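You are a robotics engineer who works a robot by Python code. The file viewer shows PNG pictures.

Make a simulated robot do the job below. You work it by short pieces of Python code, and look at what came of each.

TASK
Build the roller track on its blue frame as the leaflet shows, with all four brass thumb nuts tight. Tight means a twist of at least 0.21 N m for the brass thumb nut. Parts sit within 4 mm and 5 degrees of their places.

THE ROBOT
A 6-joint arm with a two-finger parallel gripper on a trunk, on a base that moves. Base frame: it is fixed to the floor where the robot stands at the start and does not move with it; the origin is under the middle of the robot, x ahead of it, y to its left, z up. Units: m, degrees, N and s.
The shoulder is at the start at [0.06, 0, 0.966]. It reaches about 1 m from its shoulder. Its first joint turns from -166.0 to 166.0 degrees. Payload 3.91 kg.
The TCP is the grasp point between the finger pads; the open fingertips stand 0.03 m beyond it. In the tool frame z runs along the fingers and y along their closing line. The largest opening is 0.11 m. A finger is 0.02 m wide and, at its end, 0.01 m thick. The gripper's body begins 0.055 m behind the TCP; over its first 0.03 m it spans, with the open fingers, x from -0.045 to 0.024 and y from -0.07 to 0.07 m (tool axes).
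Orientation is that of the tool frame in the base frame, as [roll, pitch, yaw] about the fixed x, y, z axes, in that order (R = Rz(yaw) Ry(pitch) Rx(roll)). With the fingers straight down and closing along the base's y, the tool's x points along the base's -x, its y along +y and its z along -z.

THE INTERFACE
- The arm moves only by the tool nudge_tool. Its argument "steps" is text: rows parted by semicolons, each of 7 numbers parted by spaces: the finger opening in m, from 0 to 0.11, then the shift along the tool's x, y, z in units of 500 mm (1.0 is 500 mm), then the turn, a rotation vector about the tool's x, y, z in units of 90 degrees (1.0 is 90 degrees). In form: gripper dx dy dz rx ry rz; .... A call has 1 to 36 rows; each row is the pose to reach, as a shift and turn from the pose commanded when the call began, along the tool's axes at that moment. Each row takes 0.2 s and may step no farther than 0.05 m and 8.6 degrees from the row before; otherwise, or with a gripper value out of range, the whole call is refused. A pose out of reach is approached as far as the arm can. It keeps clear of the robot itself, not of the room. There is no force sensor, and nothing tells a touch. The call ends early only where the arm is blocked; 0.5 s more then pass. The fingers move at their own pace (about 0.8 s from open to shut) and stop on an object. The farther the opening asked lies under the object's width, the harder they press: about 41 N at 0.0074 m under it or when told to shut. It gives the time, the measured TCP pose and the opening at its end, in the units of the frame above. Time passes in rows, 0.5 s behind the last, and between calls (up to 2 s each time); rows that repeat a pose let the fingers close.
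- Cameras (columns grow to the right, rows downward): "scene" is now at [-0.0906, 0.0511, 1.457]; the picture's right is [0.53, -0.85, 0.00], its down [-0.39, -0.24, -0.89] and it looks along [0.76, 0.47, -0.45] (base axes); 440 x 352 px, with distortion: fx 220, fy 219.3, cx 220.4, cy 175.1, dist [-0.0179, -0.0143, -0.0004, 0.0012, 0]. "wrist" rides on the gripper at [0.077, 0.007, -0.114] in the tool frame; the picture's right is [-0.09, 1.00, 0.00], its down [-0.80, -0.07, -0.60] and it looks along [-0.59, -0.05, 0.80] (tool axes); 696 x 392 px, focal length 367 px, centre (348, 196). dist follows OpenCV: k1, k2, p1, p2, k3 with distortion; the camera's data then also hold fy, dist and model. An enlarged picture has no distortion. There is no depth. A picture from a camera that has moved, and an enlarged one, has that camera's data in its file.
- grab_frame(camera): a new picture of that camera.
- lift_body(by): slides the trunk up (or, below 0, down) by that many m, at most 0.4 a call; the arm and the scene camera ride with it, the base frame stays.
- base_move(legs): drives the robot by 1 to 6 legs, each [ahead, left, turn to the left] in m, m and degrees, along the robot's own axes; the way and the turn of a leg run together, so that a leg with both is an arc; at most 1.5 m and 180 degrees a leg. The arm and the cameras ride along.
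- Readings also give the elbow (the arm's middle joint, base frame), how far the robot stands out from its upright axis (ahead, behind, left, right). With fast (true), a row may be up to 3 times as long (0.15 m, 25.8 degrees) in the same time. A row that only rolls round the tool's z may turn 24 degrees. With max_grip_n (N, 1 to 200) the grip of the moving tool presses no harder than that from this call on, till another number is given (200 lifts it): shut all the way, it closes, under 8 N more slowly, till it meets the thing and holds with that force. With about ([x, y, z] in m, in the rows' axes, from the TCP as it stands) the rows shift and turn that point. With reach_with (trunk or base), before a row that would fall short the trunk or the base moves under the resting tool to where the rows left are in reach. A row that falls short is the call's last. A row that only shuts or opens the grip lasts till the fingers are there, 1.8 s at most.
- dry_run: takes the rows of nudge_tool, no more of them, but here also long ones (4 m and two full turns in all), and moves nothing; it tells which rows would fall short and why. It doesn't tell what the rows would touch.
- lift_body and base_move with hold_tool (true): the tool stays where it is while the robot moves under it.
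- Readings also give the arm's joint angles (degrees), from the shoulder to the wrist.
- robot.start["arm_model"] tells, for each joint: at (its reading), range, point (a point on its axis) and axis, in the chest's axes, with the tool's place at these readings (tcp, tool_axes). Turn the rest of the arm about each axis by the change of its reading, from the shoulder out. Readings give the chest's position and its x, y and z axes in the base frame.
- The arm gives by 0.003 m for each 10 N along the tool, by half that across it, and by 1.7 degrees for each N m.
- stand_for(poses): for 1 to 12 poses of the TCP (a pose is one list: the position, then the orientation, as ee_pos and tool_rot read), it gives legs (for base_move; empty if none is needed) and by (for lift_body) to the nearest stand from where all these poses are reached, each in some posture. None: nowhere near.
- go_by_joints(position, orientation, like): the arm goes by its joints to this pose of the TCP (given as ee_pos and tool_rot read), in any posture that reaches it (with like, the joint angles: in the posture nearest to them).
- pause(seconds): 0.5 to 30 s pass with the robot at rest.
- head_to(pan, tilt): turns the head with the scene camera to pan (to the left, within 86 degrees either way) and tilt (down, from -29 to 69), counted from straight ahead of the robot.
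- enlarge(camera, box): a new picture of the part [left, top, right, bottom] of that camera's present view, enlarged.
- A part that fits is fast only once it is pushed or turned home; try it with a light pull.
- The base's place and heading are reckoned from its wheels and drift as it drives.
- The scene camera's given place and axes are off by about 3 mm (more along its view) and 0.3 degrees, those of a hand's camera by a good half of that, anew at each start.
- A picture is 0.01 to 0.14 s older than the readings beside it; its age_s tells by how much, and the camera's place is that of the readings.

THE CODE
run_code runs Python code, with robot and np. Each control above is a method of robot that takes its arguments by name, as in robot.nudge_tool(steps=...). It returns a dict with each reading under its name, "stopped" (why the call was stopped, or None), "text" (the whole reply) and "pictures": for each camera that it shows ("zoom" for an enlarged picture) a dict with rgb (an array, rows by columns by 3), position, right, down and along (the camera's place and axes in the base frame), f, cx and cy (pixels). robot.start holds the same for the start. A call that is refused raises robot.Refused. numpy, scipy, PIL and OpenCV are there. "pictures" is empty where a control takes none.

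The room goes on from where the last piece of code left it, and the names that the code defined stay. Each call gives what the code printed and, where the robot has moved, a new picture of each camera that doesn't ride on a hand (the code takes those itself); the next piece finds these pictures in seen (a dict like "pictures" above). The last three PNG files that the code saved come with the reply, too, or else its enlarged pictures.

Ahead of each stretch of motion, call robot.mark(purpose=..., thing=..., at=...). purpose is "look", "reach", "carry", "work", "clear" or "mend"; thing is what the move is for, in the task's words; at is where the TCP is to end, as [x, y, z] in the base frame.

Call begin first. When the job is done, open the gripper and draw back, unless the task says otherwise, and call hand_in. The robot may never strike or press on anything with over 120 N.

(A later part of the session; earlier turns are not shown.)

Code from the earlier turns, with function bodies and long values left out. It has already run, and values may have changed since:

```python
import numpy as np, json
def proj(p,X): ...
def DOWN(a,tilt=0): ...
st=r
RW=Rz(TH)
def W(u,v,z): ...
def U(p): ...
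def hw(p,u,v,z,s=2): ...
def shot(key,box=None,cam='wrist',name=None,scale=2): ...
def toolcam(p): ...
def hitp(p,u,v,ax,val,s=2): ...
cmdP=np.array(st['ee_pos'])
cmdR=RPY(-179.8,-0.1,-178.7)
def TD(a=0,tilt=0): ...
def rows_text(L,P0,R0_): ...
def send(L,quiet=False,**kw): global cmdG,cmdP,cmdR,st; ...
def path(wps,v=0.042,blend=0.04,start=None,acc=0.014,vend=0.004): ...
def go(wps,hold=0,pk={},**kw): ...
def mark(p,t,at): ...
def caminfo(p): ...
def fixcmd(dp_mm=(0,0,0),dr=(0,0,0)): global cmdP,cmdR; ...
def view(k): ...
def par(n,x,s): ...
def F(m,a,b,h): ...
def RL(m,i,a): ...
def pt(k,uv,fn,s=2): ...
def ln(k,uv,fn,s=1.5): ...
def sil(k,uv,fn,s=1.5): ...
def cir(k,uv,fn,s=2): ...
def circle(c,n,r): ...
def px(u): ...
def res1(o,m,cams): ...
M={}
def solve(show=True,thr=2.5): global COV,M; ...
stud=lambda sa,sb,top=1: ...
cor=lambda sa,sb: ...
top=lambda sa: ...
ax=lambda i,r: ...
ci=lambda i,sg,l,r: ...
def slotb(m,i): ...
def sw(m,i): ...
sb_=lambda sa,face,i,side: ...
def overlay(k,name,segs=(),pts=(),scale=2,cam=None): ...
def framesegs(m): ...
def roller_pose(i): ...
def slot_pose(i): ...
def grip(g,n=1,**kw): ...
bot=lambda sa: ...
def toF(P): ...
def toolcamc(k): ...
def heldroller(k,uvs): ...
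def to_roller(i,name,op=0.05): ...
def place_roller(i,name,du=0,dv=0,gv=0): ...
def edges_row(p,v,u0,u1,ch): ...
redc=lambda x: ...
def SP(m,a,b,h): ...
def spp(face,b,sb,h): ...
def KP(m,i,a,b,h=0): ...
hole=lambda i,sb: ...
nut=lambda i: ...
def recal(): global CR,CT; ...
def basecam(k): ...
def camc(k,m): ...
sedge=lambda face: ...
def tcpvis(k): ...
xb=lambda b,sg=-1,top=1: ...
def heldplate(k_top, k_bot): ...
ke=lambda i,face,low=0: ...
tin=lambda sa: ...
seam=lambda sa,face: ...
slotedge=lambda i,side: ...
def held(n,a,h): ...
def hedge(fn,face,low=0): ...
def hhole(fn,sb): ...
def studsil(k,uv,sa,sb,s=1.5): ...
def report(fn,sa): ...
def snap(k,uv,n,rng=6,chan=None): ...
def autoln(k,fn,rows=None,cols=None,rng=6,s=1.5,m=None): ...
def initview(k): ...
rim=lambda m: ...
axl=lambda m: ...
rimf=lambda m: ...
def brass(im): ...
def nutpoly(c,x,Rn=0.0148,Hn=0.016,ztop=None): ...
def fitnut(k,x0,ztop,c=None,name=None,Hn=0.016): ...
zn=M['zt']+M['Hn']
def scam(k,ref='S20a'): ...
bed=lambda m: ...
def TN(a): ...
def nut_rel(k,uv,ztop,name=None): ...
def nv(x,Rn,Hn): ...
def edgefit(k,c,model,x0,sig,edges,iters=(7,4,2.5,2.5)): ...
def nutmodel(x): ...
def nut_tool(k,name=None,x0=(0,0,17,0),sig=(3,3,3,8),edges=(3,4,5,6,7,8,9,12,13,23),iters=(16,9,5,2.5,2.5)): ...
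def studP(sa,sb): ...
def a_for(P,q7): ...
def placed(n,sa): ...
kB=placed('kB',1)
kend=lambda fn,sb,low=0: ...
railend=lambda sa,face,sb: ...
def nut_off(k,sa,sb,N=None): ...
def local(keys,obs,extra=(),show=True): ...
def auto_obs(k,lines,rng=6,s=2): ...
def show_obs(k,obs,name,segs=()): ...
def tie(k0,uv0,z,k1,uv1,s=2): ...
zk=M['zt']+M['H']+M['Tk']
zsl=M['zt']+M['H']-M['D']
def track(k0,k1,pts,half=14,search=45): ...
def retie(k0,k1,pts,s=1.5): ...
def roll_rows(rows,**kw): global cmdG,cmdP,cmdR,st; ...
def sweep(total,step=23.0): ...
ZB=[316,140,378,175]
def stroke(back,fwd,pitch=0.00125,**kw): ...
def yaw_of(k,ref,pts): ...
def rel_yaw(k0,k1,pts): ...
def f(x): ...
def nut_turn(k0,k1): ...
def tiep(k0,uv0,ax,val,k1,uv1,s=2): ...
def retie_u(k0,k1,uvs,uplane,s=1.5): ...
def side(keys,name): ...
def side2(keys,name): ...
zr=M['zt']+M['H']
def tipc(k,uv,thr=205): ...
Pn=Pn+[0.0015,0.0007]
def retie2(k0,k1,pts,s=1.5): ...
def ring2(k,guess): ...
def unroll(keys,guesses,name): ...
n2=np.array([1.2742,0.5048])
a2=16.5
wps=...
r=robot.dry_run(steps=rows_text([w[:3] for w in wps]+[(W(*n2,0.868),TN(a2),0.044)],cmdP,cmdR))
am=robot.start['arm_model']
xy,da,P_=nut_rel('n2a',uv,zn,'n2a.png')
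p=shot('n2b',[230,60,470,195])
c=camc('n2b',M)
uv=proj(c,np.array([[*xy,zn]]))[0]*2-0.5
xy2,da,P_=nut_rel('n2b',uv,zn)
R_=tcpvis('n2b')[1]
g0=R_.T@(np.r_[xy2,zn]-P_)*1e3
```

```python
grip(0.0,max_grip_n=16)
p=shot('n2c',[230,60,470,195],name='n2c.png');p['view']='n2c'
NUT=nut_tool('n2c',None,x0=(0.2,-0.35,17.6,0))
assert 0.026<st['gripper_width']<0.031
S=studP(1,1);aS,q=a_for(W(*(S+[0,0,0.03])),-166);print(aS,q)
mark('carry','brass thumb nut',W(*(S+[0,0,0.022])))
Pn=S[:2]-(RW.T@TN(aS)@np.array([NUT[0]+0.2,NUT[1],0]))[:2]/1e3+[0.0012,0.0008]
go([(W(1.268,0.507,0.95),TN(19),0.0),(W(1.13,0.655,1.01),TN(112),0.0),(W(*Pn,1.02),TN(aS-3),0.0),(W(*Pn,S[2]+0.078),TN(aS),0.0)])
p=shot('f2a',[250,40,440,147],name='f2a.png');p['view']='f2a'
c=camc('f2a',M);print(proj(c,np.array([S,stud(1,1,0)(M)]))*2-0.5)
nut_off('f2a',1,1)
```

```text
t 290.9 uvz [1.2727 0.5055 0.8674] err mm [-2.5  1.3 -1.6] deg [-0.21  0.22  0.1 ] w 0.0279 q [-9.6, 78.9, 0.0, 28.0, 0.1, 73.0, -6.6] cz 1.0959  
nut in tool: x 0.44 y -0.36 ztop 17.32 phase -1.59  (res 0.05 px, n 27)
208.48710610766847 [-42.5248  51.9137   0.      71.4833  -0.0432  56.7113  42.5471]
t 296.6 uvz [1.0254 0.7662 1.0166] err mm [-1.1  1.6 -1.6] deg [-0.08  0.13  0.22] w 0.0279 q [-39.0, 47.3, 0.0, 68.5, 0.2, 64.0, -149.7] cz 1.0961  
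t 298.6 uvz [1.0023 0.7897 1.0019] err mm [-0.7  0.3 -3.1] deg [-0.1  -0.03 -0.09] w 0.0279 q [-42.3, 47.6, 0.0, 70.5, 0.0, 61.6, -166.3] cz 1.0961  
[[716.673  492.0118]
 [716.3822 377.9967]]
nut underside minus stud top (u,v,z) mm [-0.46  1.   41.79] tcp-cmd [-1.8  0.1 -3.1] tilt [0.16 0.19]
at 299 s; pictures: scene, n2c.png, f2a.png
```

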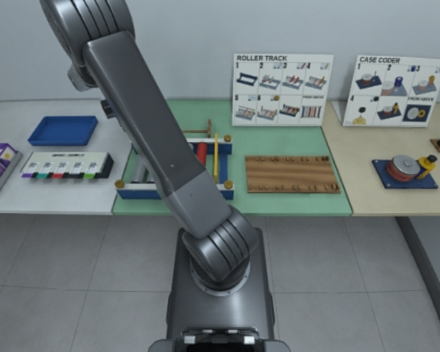

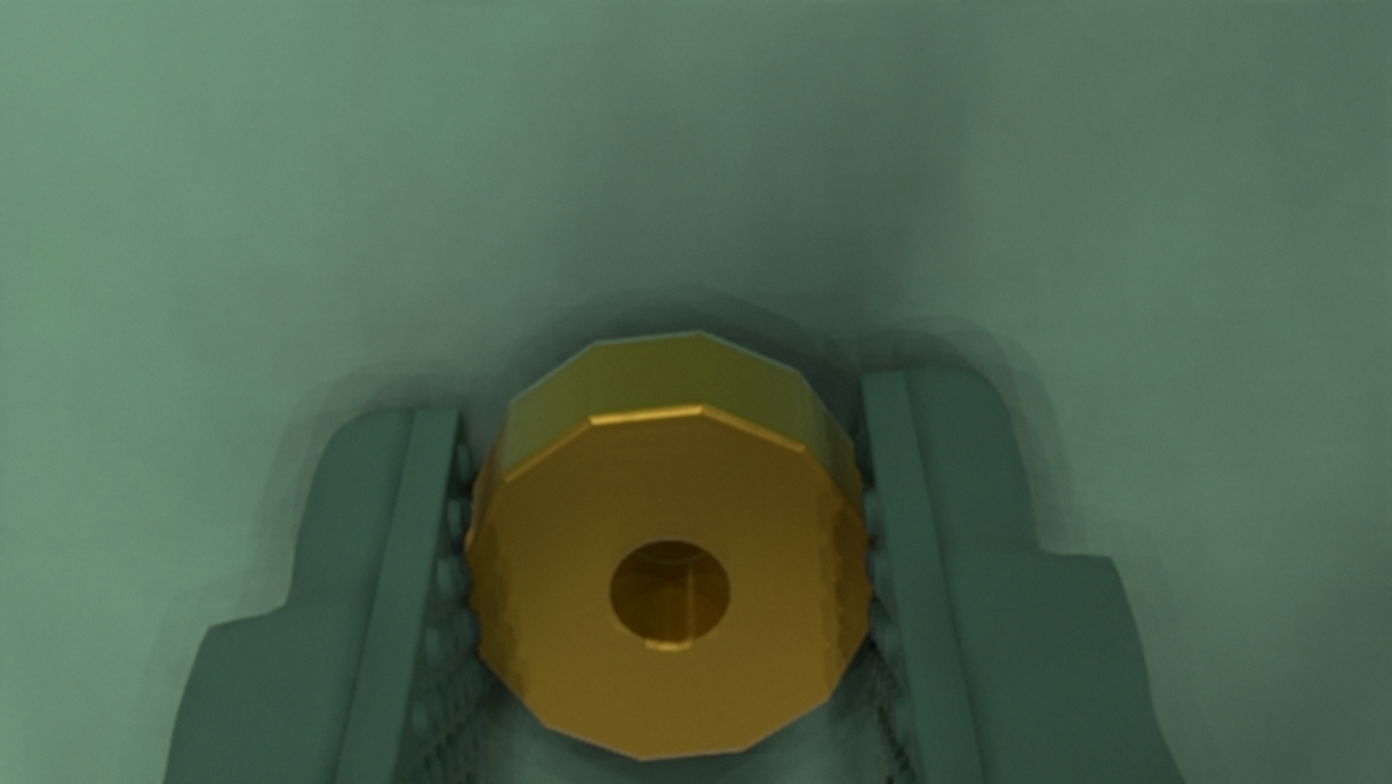

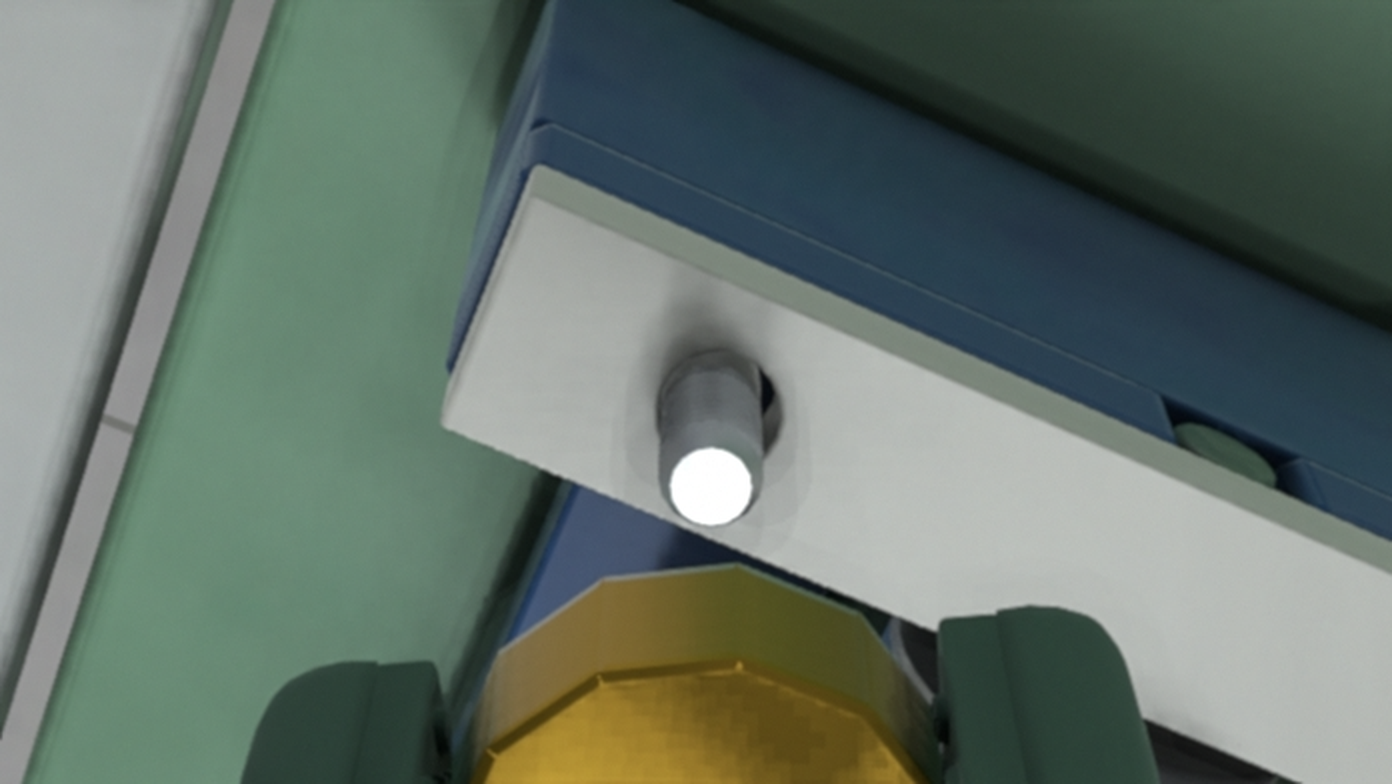

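```python
k='f2a'
ctr=tipc(k,(711,486),235)
obs=[(k,'p',ctr,stud(1,1),0.7)]
for uv,n,fn in [((600,226),(-0.43,1),hedge(kB,1)),((900,357),(-0.43,1),hedge(kB,1)),((1300,531),(-0.43,1),hedge(kB,1)),((500,452),(-0.43,1),hedge(kB,-1)),((800,575),(-0.43,1),hedge(kB,-1)),((1220,750),(-0.43,1),hedge(kB,-1)),((600,190),(-0.43,1),hedge(kB,1,1)),((1000,368),(-0.43,1),hedge(kB,1,1)),((1350,521),(-0.43,1),hedge(kB,1,1)),((510,230),(1,0.39),kend(kB,1,1)),((465,340),(1,0.39),kend(kB,1,1))]:
    obs.append((k,'l',snap(k,uv,n,5),fn,1.5))
print([np.round(o[2],1).tolist() for o in obs])
local([k],obs,['kBa','kBb'])
print(M['kBa'],M['kBb'])
d=nut_off(k,1,1)
```

```text
[710.5799 486.4757] [ 336  225   39   37 1152]
[[710.6, 486.5], [599.9, 226.2], [899.7, 357.7], [1298.9, 533.7], [500.5, 450.9], [799.6, 575.9], [1220.1, 749.9], [600.0, 189.9], [1000.1, 367.8], [1349.2, 522.9], [508.1, 229.3], [464.5, 339.8]]
local fit: n 13 res [ 0.1  0.  -1.1 -1.  -1.3  0.8 -0.  -0.1  1.3  0.8  0.5  0.1 -0. ] pose [ 0.5  0.4 -0.2 -0.4  0.3 -0.6 -0.3 -0.7]
-0.0003075581119939474 -0.0006533669565409498
nut underside minus stud top (u,v,z) mm [-0.51  0.48 42.15] tcp-cmd [-1.8 -0.4 -2.7] tilt [0.12 0.18]
at 299 s; pictures: none, as the robot has not moved
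```

```python
Pn=Pn+[0.0007,0.0002]
go([(W(*Pn,S[2]+0.0377),TN(aS),0.0,0.02)])
p=shot('f2b',[250,40,440,147],name='f2b.png');p['view']='f2b'
d=nut_off('f2b',1,1)
```

```text
t 299.7 uvz [1.0023 0.7889 0.9637] err mm [-1.5 -0.7 -1. ] deg [-0.1  -0.03 -0.09] w 0.0279 q [-42.3, 50.8, 0.0, 71.9, 0.0, 57.0, -166.3] cz 1.0962  
nut underside minus stud top (u,v,z) mm [-0.03  0.64  3.26] tcp-cmd [-2.  -0.4 -1.3] tilt [0.12 0.14]
at 300 s; pictures: scene, f2b.png
```

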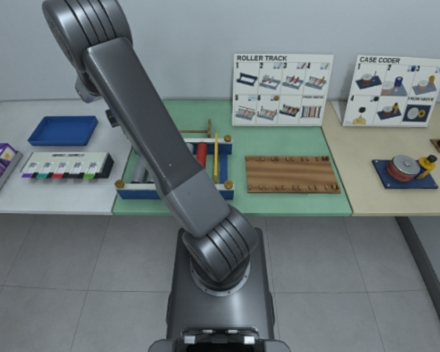

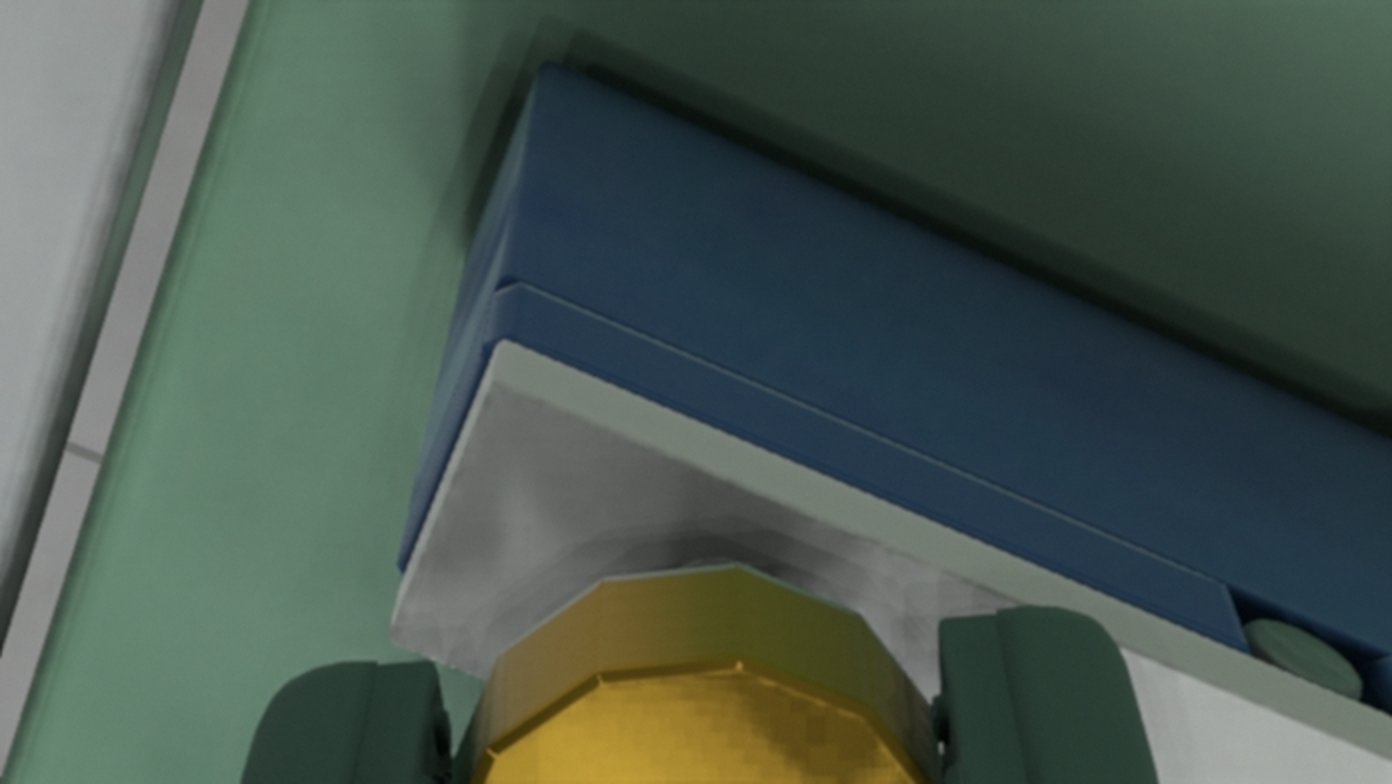

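```python
k='f2b'
obs=[]
for uv,n,fn in [((560,412),(-0.43,1),hedge(kB,1)),((760,500),(-0.43,1),hedge(kB,1)),((1280,715),(-0.43,1),hedge(kB,1)),((600,378),(-0.43,1),hedge(kB,1,1)),((900,507),(-0.43,1),hedge(kB,1,1)),((1200,633),(-0.43,1),hedge(kB,1,1)),((475,398),(1,0.39),kend(kB,1,1)),((420,535),(1,0.39),kend(kB,1,1))]:
    obs.append((k,'l',snap(k,uv,n,5),fn,1.5))
obs+=[tie('f2a',(539,165),zr,k,(503,340),1.2),tie('f2a',(442,426),zk,k,(391,639),1.5),tie('f2a',(551,123),zsl,k,(520,283),1.5),tie('f2a',(1162,395),zsl,k,(1226,585),1.5),tie('f2a',(1176,444),zr,k,(1251,654),1.5)]
local([k],obs)
d=nut_off(k,1,1)
```

```text
local fit: n 18 res [ 0.1 -1.2 -1.7  1.   0.8  0.6  0.3  0.3  0.8 -0.1  0.1  1.5 -0.2 -0.5
  1.4  0.8 -2.  -1. ] pose [ 0.3  0.4  0.3 -0.3  0.2 -0.9]
nut underside minus stud top (u,v,z) mm [-0.42  0.22  3.31] tcp-cmd [-2.4 -0.9 -1.3] tilt [0.07 0.16]
at 300 s; pictures: none, as the robot has not moved
```

```python
mark('work','brass thumb nut',W(S[0],S[1],0.947))
Pn=Pn+[0.0002,0.0]
send([(W(*Pn,S[2]+z),TN(aS),0.0) for z in (0.036,0.034,0.032,0.029,0.0265,0.0248,0.0238)])
p=shot('f2dz',ZB);p['view']='f2d'
ez=U(np.array(st['ee_pos'])-cmdP)[2]
b,_,_=ring2('f2dz',(332,245));print(b,ez)
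if ez<0.0015 and abs(b[0]-0.6)<1.0:
    roll_rows([(0.0,0.00125*a/360,a) for a in sweep(334)])
    p=shot('f2ez',ZB);p['view']='f2e'
    side2(['f2dz','f2ez','f0dz','f0ez'],'cmp.png')
else: side2(['f2dz','f0dz','f0ez'],'cmp.png')
```

```text
t 301.2 uvz [1.0018 0.7883 0.9504] err mm [-2.1 -1.3 -0.4] deg [-0.32 -0.04  0.01] w 0.0278 q [-42.3, 52.1, 0.0, 72.0, -0.1, 55.6, -166.1] cz 1.0962  
[ 0.3775 -0.3545  4.3881] -0.0003528045154341796
t 305.0 uvz [1.0029 0.7901 0.9492] err mm [-1.1  0.5 -0.4] deg [-0.2   0.04 -0.09] w 0.0278 q7 167.8
at 305 s; pictures: scene, cmp.png
```

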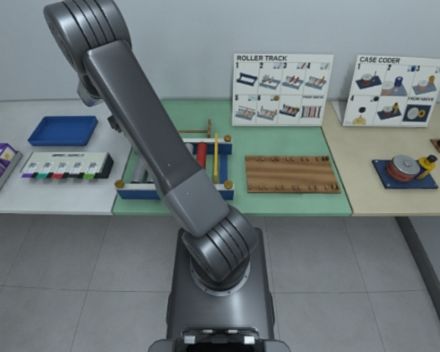

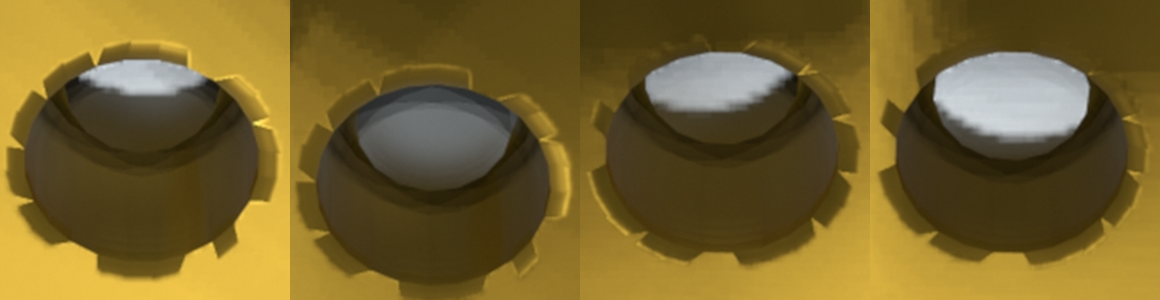

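```python
stroke(330,330)
p=shot('f2fz',ZB);p['view']='f2f'
stroke(330,330)
p=shot('f2gz',ZB);p['view']='f2g'
p=shot('f2g',[230,60,470,195],name='f2g.png');p['view']='f2g'
side2(['f2fz','f2gz','f0gz','f1gz','f1hz'],'cmp.png')
```

```text
t 309.5 uvz [1.0023 0.7899 0.9489] err mm [-1.7  0.3 -0.7] deg [-0.32  0.19  0.21] w 0.0374 q7 -162.3  
t 314.2 uvz [1.0029 0.7891 0.9455] err mm [-1.1 -0.5 -2.9] deg [-0.2   0.04  0.11] w 0.029 q7 167.8  
t 318.4 uvz [1.0008 0.7907 0.9447] err mm [-3.2  1.1 -3.7] deg [-0.36  0.28  0.51] w 0.0372 q7 -162.6  
t 323.2 uvz [1.0029 0.789  0.9446] err mm [-1.1 -0.6 -2.7] deg [-0.36  0.16  0.01] w 0.0293 q7 167.7
at 323 s; pictures: scene, f2g.png, cmp.png
```

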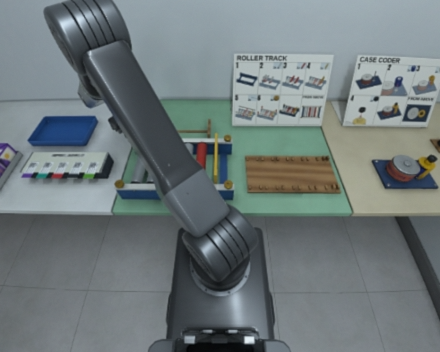

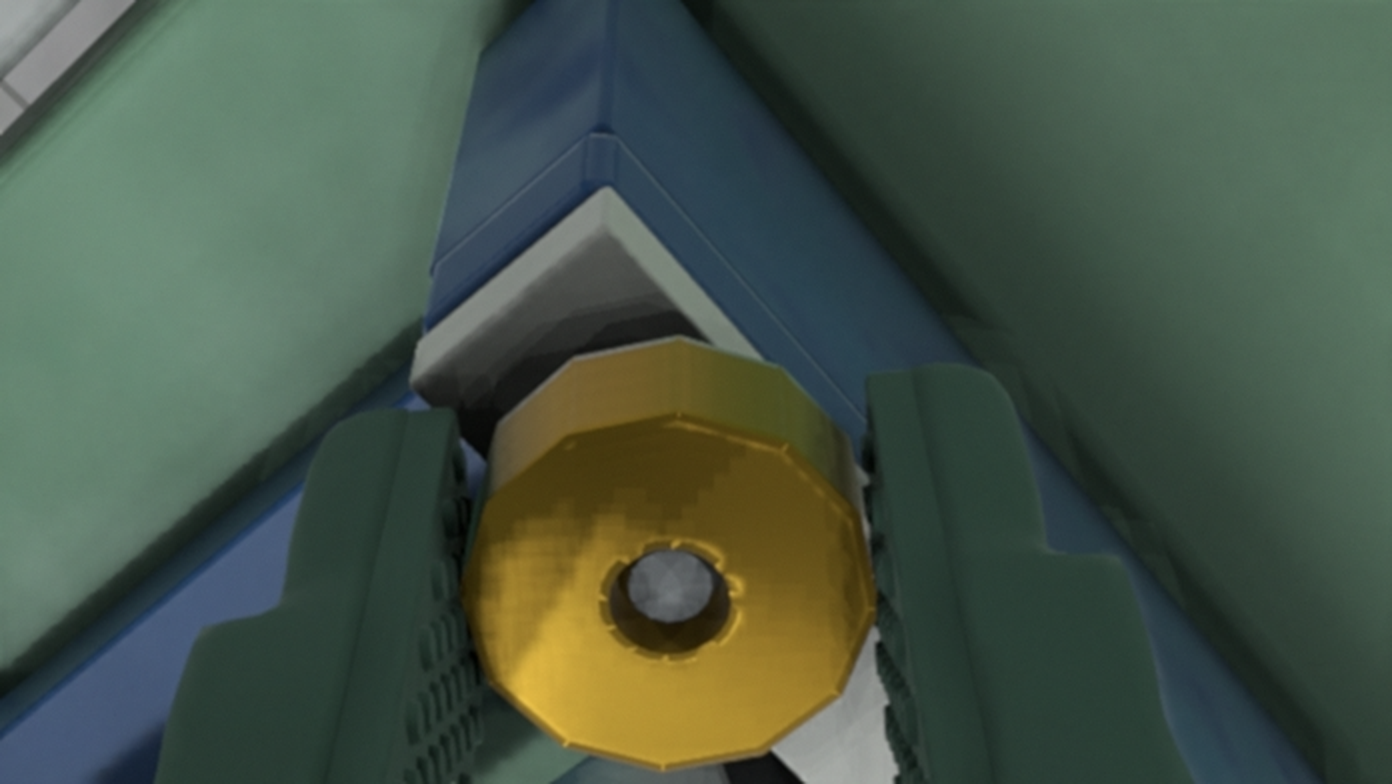

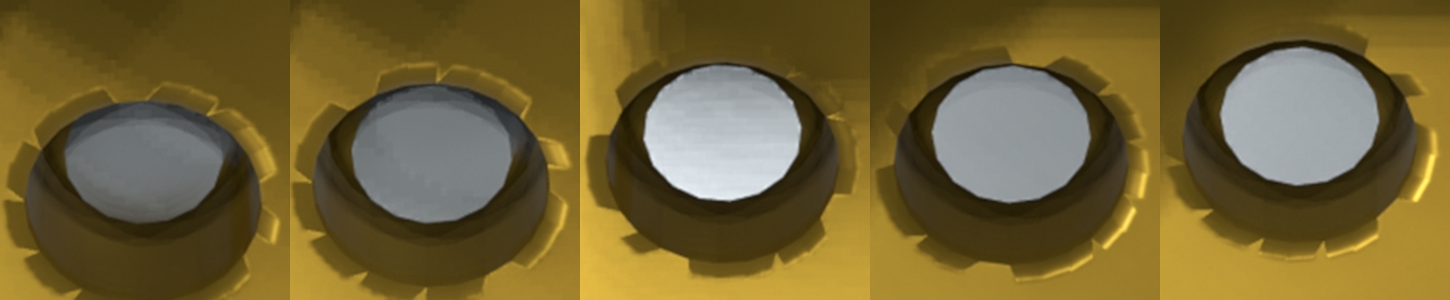

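```python
stroke(248,220,pitch=0.0002,max_grip_n=200)
p=shot('f2hz',ZB);p['view']='f2h'
p=shot('f2h',[230,60,470,195],name='f2h.png');p['view']='f2h'
side2(['f2gz','f2hz','f1hz'],'cmp.png')
unroll(['f2ez','f2fz','f2gz','f2hz'],[(334,265),(334,280),(331,265),(331,255)],'un.png')
```

```text
t 326.7 uvz [1.0023 0.7909 0.9436] err mm [-1.7  1.3 -3.7] deg [-0.33  0.18  0.41] w 0.0372 q7 -80.5  
t 330.1 uvz [1.0022 0.79   0.9442] err mm [-1.8  0.4 -3. ] deg [-0.31 -0.1   0.21] w 0.0282 q7 139.7  
f2ez [-0.69 -0.39  4.39]
f2fz [-1.43 -0.46  4.45]
f2gz [-0.68 -0.46  4.45]
f2hz [-0.98 -0.38  3.64]
turn -1.0 0.62
turn -29.0 0.68
turn 57.5 0.22
at 330 s; pictures: scene, f2h.png, cmp.png, un.png
```

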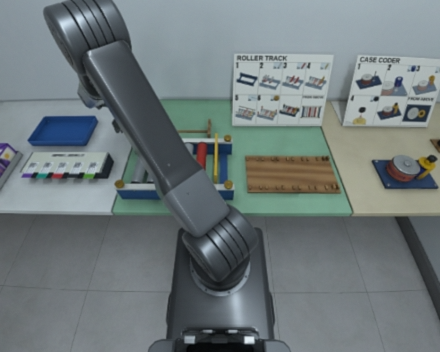

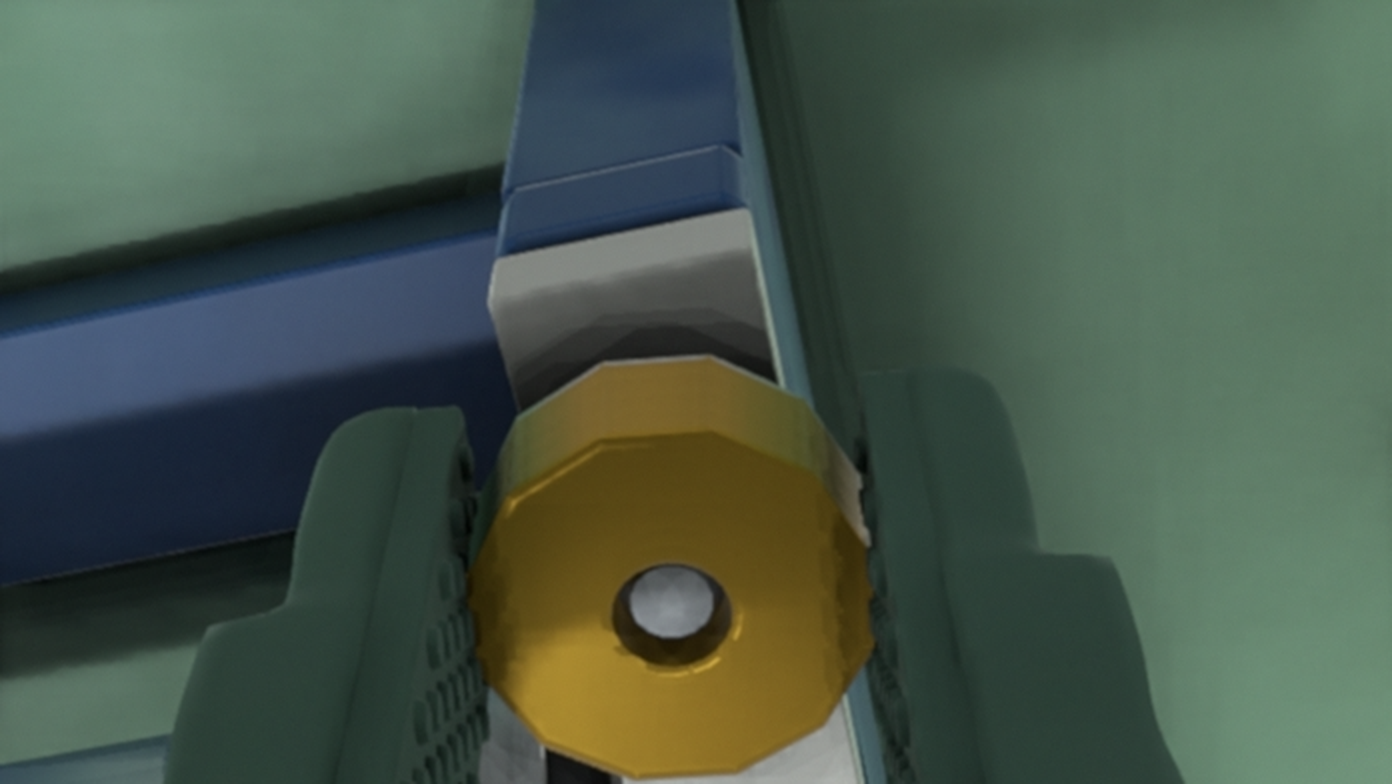

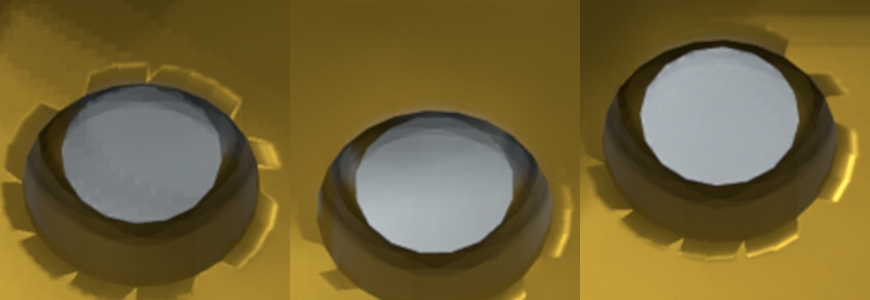

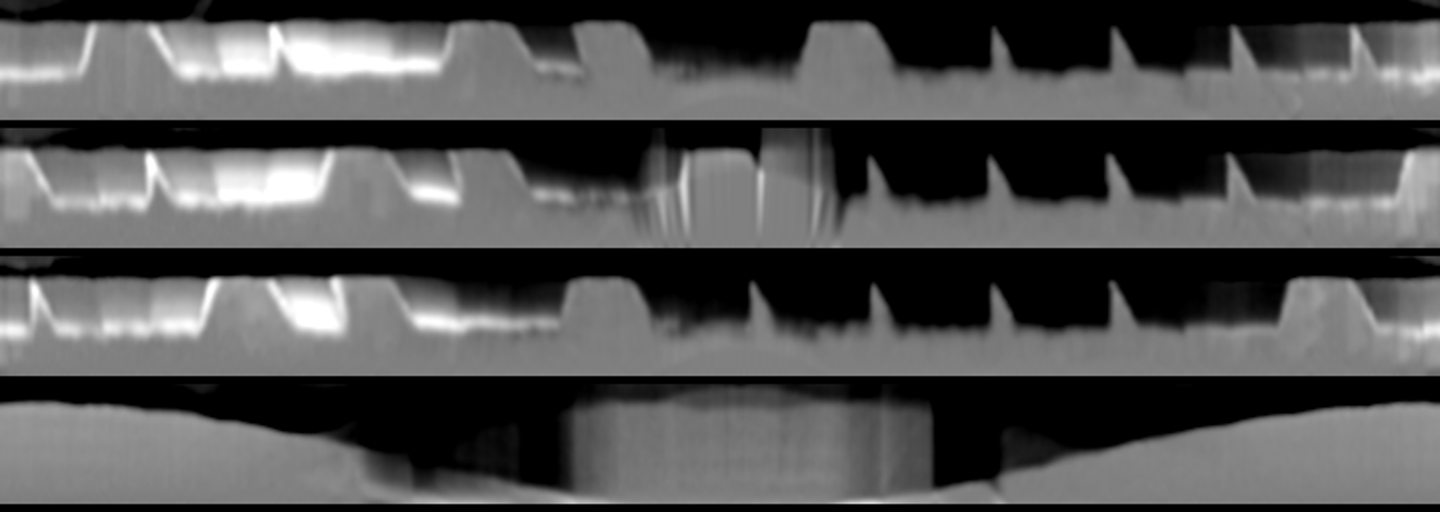

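```python
p=shot('f2hz2',[316,147,378,182],name='f2hz2.png');p['view']='f2h'
unroll(['f2gz','f2hz2'],[(331,265),(335,212)],'un.png')
```

```text
f2gz [-0.68 -0.46  4.45]
f2hz2 [-1.84 -0.44  4.42]
turn -20.5 0.24
at 330 s; pictures: f2hz2.png, un.png
```

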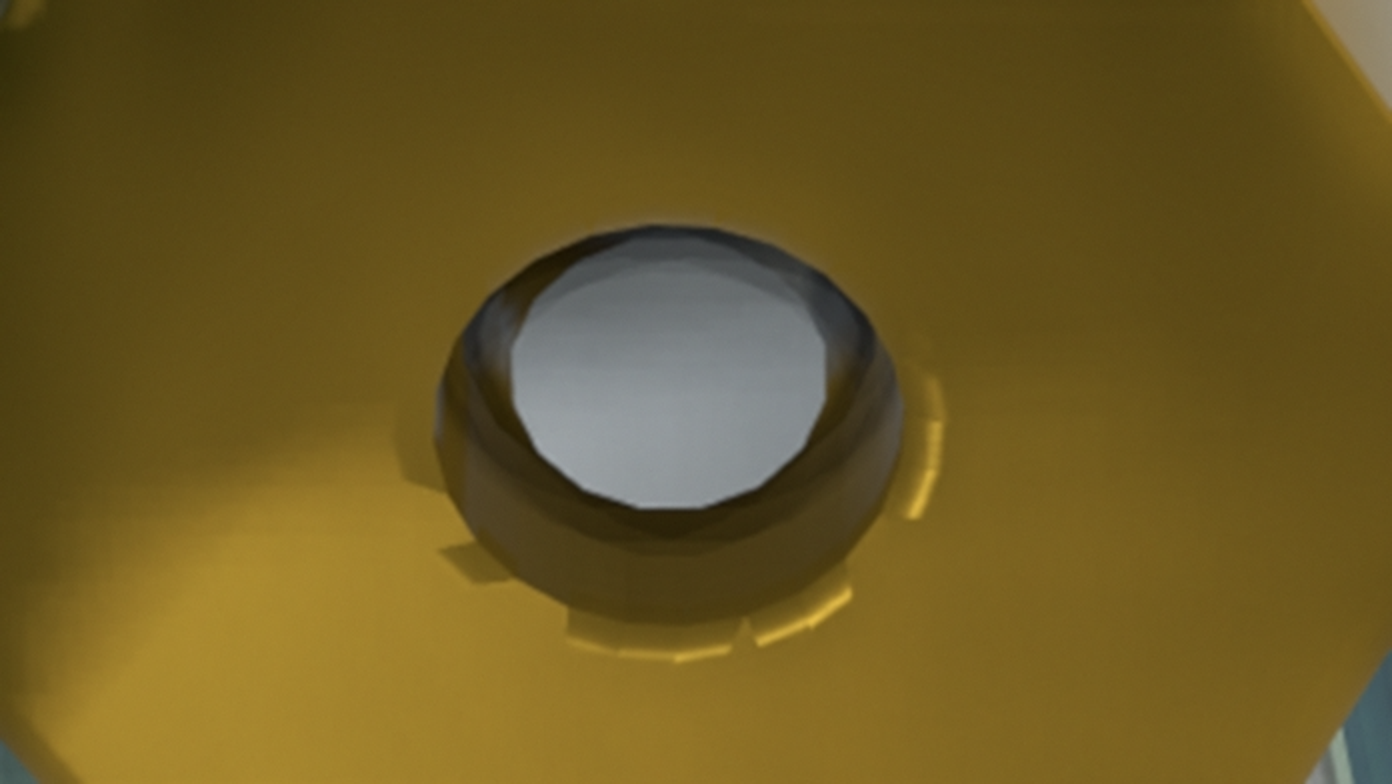

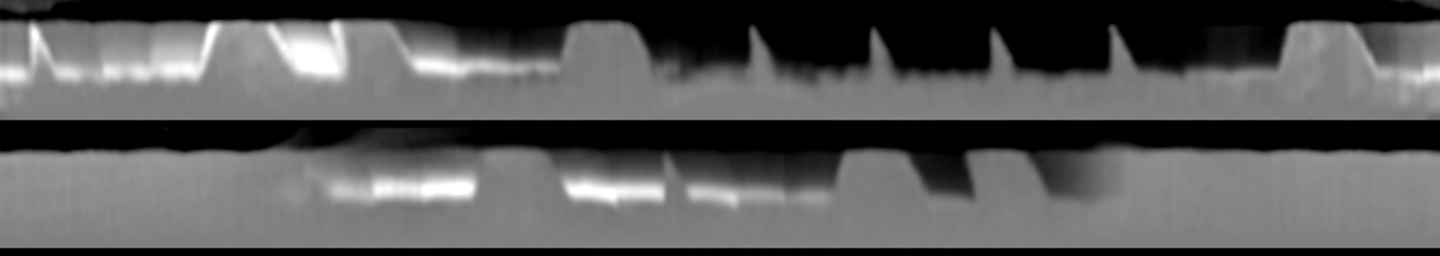

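```python
roll_rows([(0.0,0,2.5),(0.0,0,4.5)])
p=shot('f2i',[230,60,470,195],name='f2i.png');p['view']='f2i'
p=shot('f2iz',[316,147,378,182]);p['view']='f2i'
unroll(['f2hz2','f2iz'],[(335,212),(335,212)],'un.png')
y=rel_yaw('f2h','f2i',[((720,147),zsl),((513,190),zsl),((746,210),zr),((497,261),zr),((490,300),zk),((502,165),M['zt'])])
```

```text
t 330.8 uvz [1.0023 0.79   0.9442] err mm [-1.7  0.4 -3. ] deg [-0.42 -0.07 -0.19] w 0.0275 q7 144.5  
f2hz2 [-1.84 -0.44  4.42]
f2iz [-1.88 -0.42  4.42]
turn -4.5 0.67
shift mm [-0.65 -0.35 -0.63] turn deg [ 0.34 -1.27 -3.44] res [-3.2  3.6 -4.1 -9.2  1.7  0.8  0.3  0.1  1.8  4.   4.2  0.2] 6
at 331 s; pictures: scene, f2i.png, un.png
```

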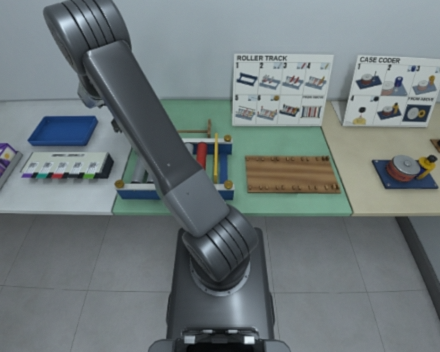

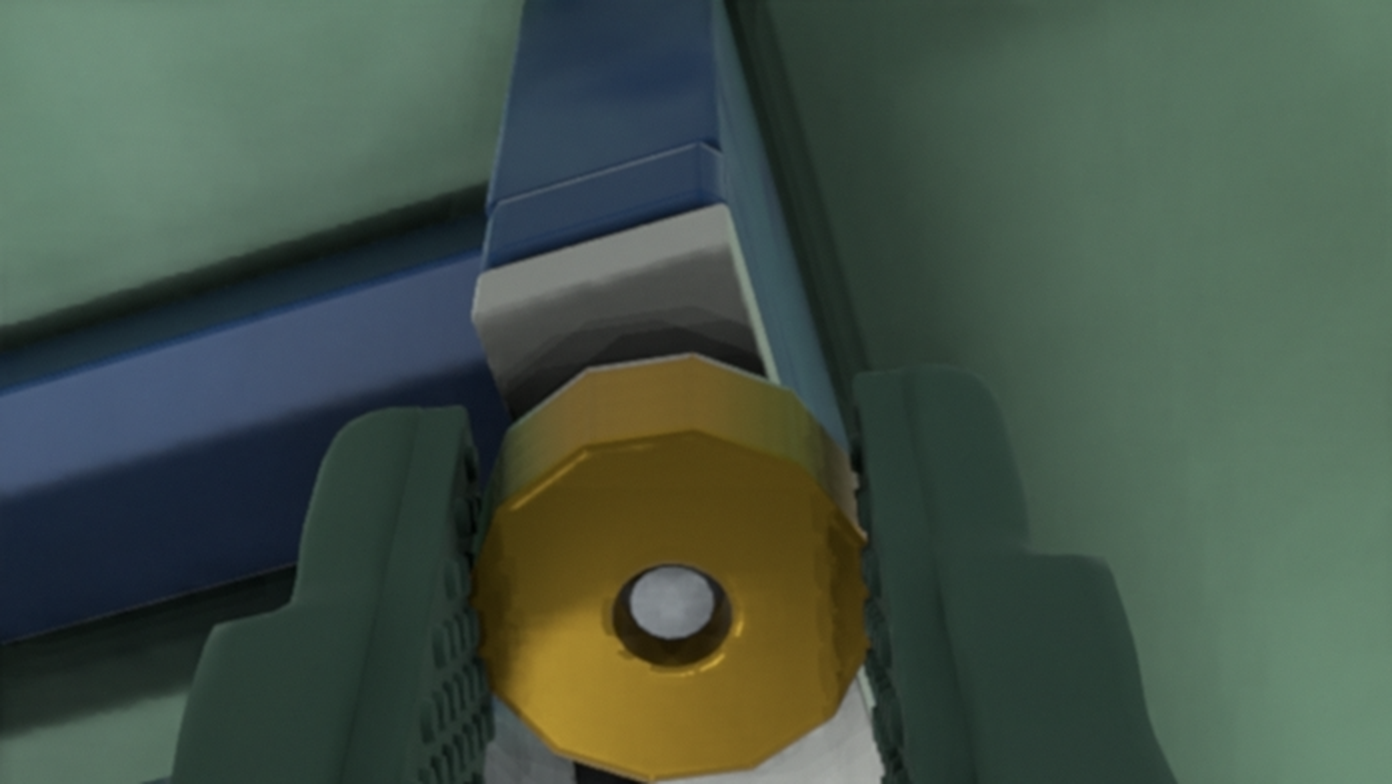

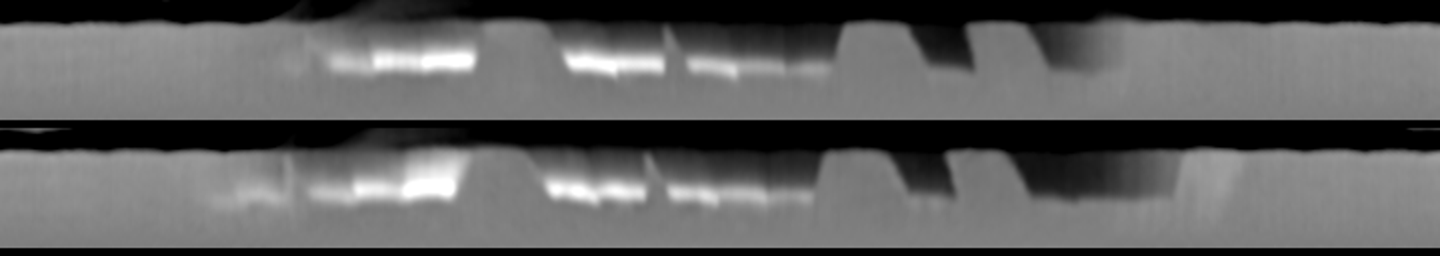

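```python
roll_rows([(0.0,0,4),(0.0,0,9),(0.0,0,12)])
p=shot('f2j',[230,60,470,195],name='f2j.png');p['view']='f2j'
p=shot('f2jz',[316,147,378,182]);p['view']='f2j'
unroll(['f2iz','f2jz'],[(335,212),(335,212)],'un.png')
```

```text
t 331.6 uvz [1.0033 0.7894 0.9465] err mm [-0.7 -0.2 -0.7] deg [-0.41  0.04  1.41] w 0.028 q7 154.9  
f2iz [-1.88 -0.42  4.42]
f2jz [-1.18 -0.43  4.42]
turn -10.0 0.6
at 332 s; pictures: scene, f2j.png, un.png
```

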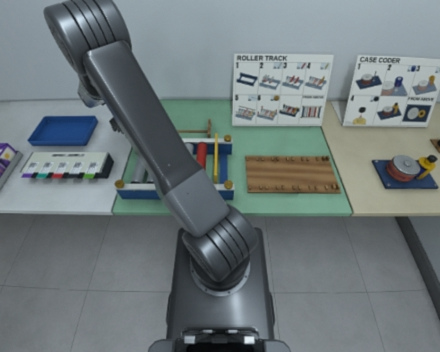

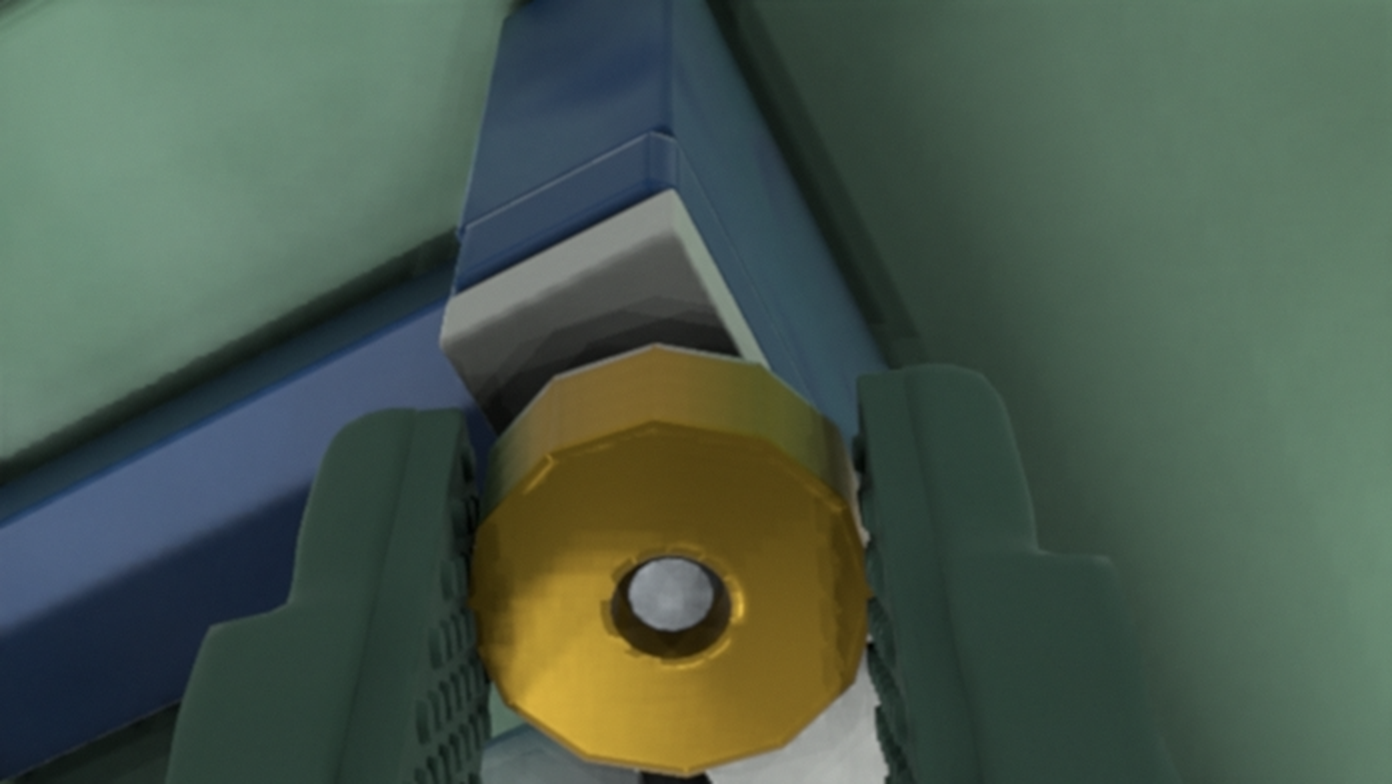

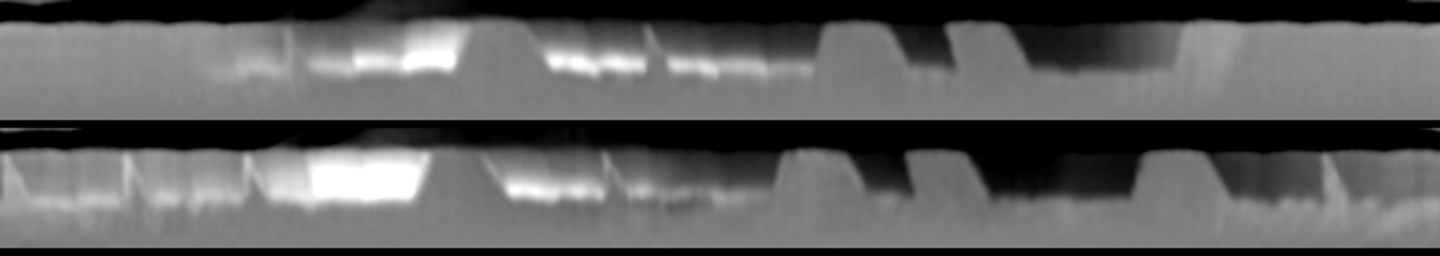

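```python
mark('clear','brass thumb nut',W(0.97,0.82,1.13))
grip(0.040)
go([(W(*Pn,1.02),cmdR,0.040),(W(0.97,0.82,1.13),cmdR,0.07)],pk=dict(blend=0.03))
p=shot('end_w',None,name='end_w.png');p['view']='end_w'
p=shot('end_s',[105,115,255,235],cam='scene',name='end_s.png',scale=3);p['view']='end_s'
p=shot('end_s2',None,cam='scene',name='end_s2.png',scale=3);p['view']='end_s'
```

```text
t 332.6 uvz [1.0007 0.7893 0.9467] err mm [-3.3 -0.3 -0.5] deg [-0.46  0.18  0.41] w 0.0396 q [-42.3, 52.6, 0.0, 72.0, -0.1, 55.6, 156.0] cz 1.0962  
t 334.4 uvz [0.9666 0.822  1.1287] err mm [-3.4  2.  -1.3] deg [-0.1   0.02  0.21] w 0.0698 q [-46.9, 38.8, 0.0, 63.8, 0.3, 77.3, 160.5] cz 1.0961
at 334 s; pictures: scene, end_w.png, end_s.png, end_s2.png
```

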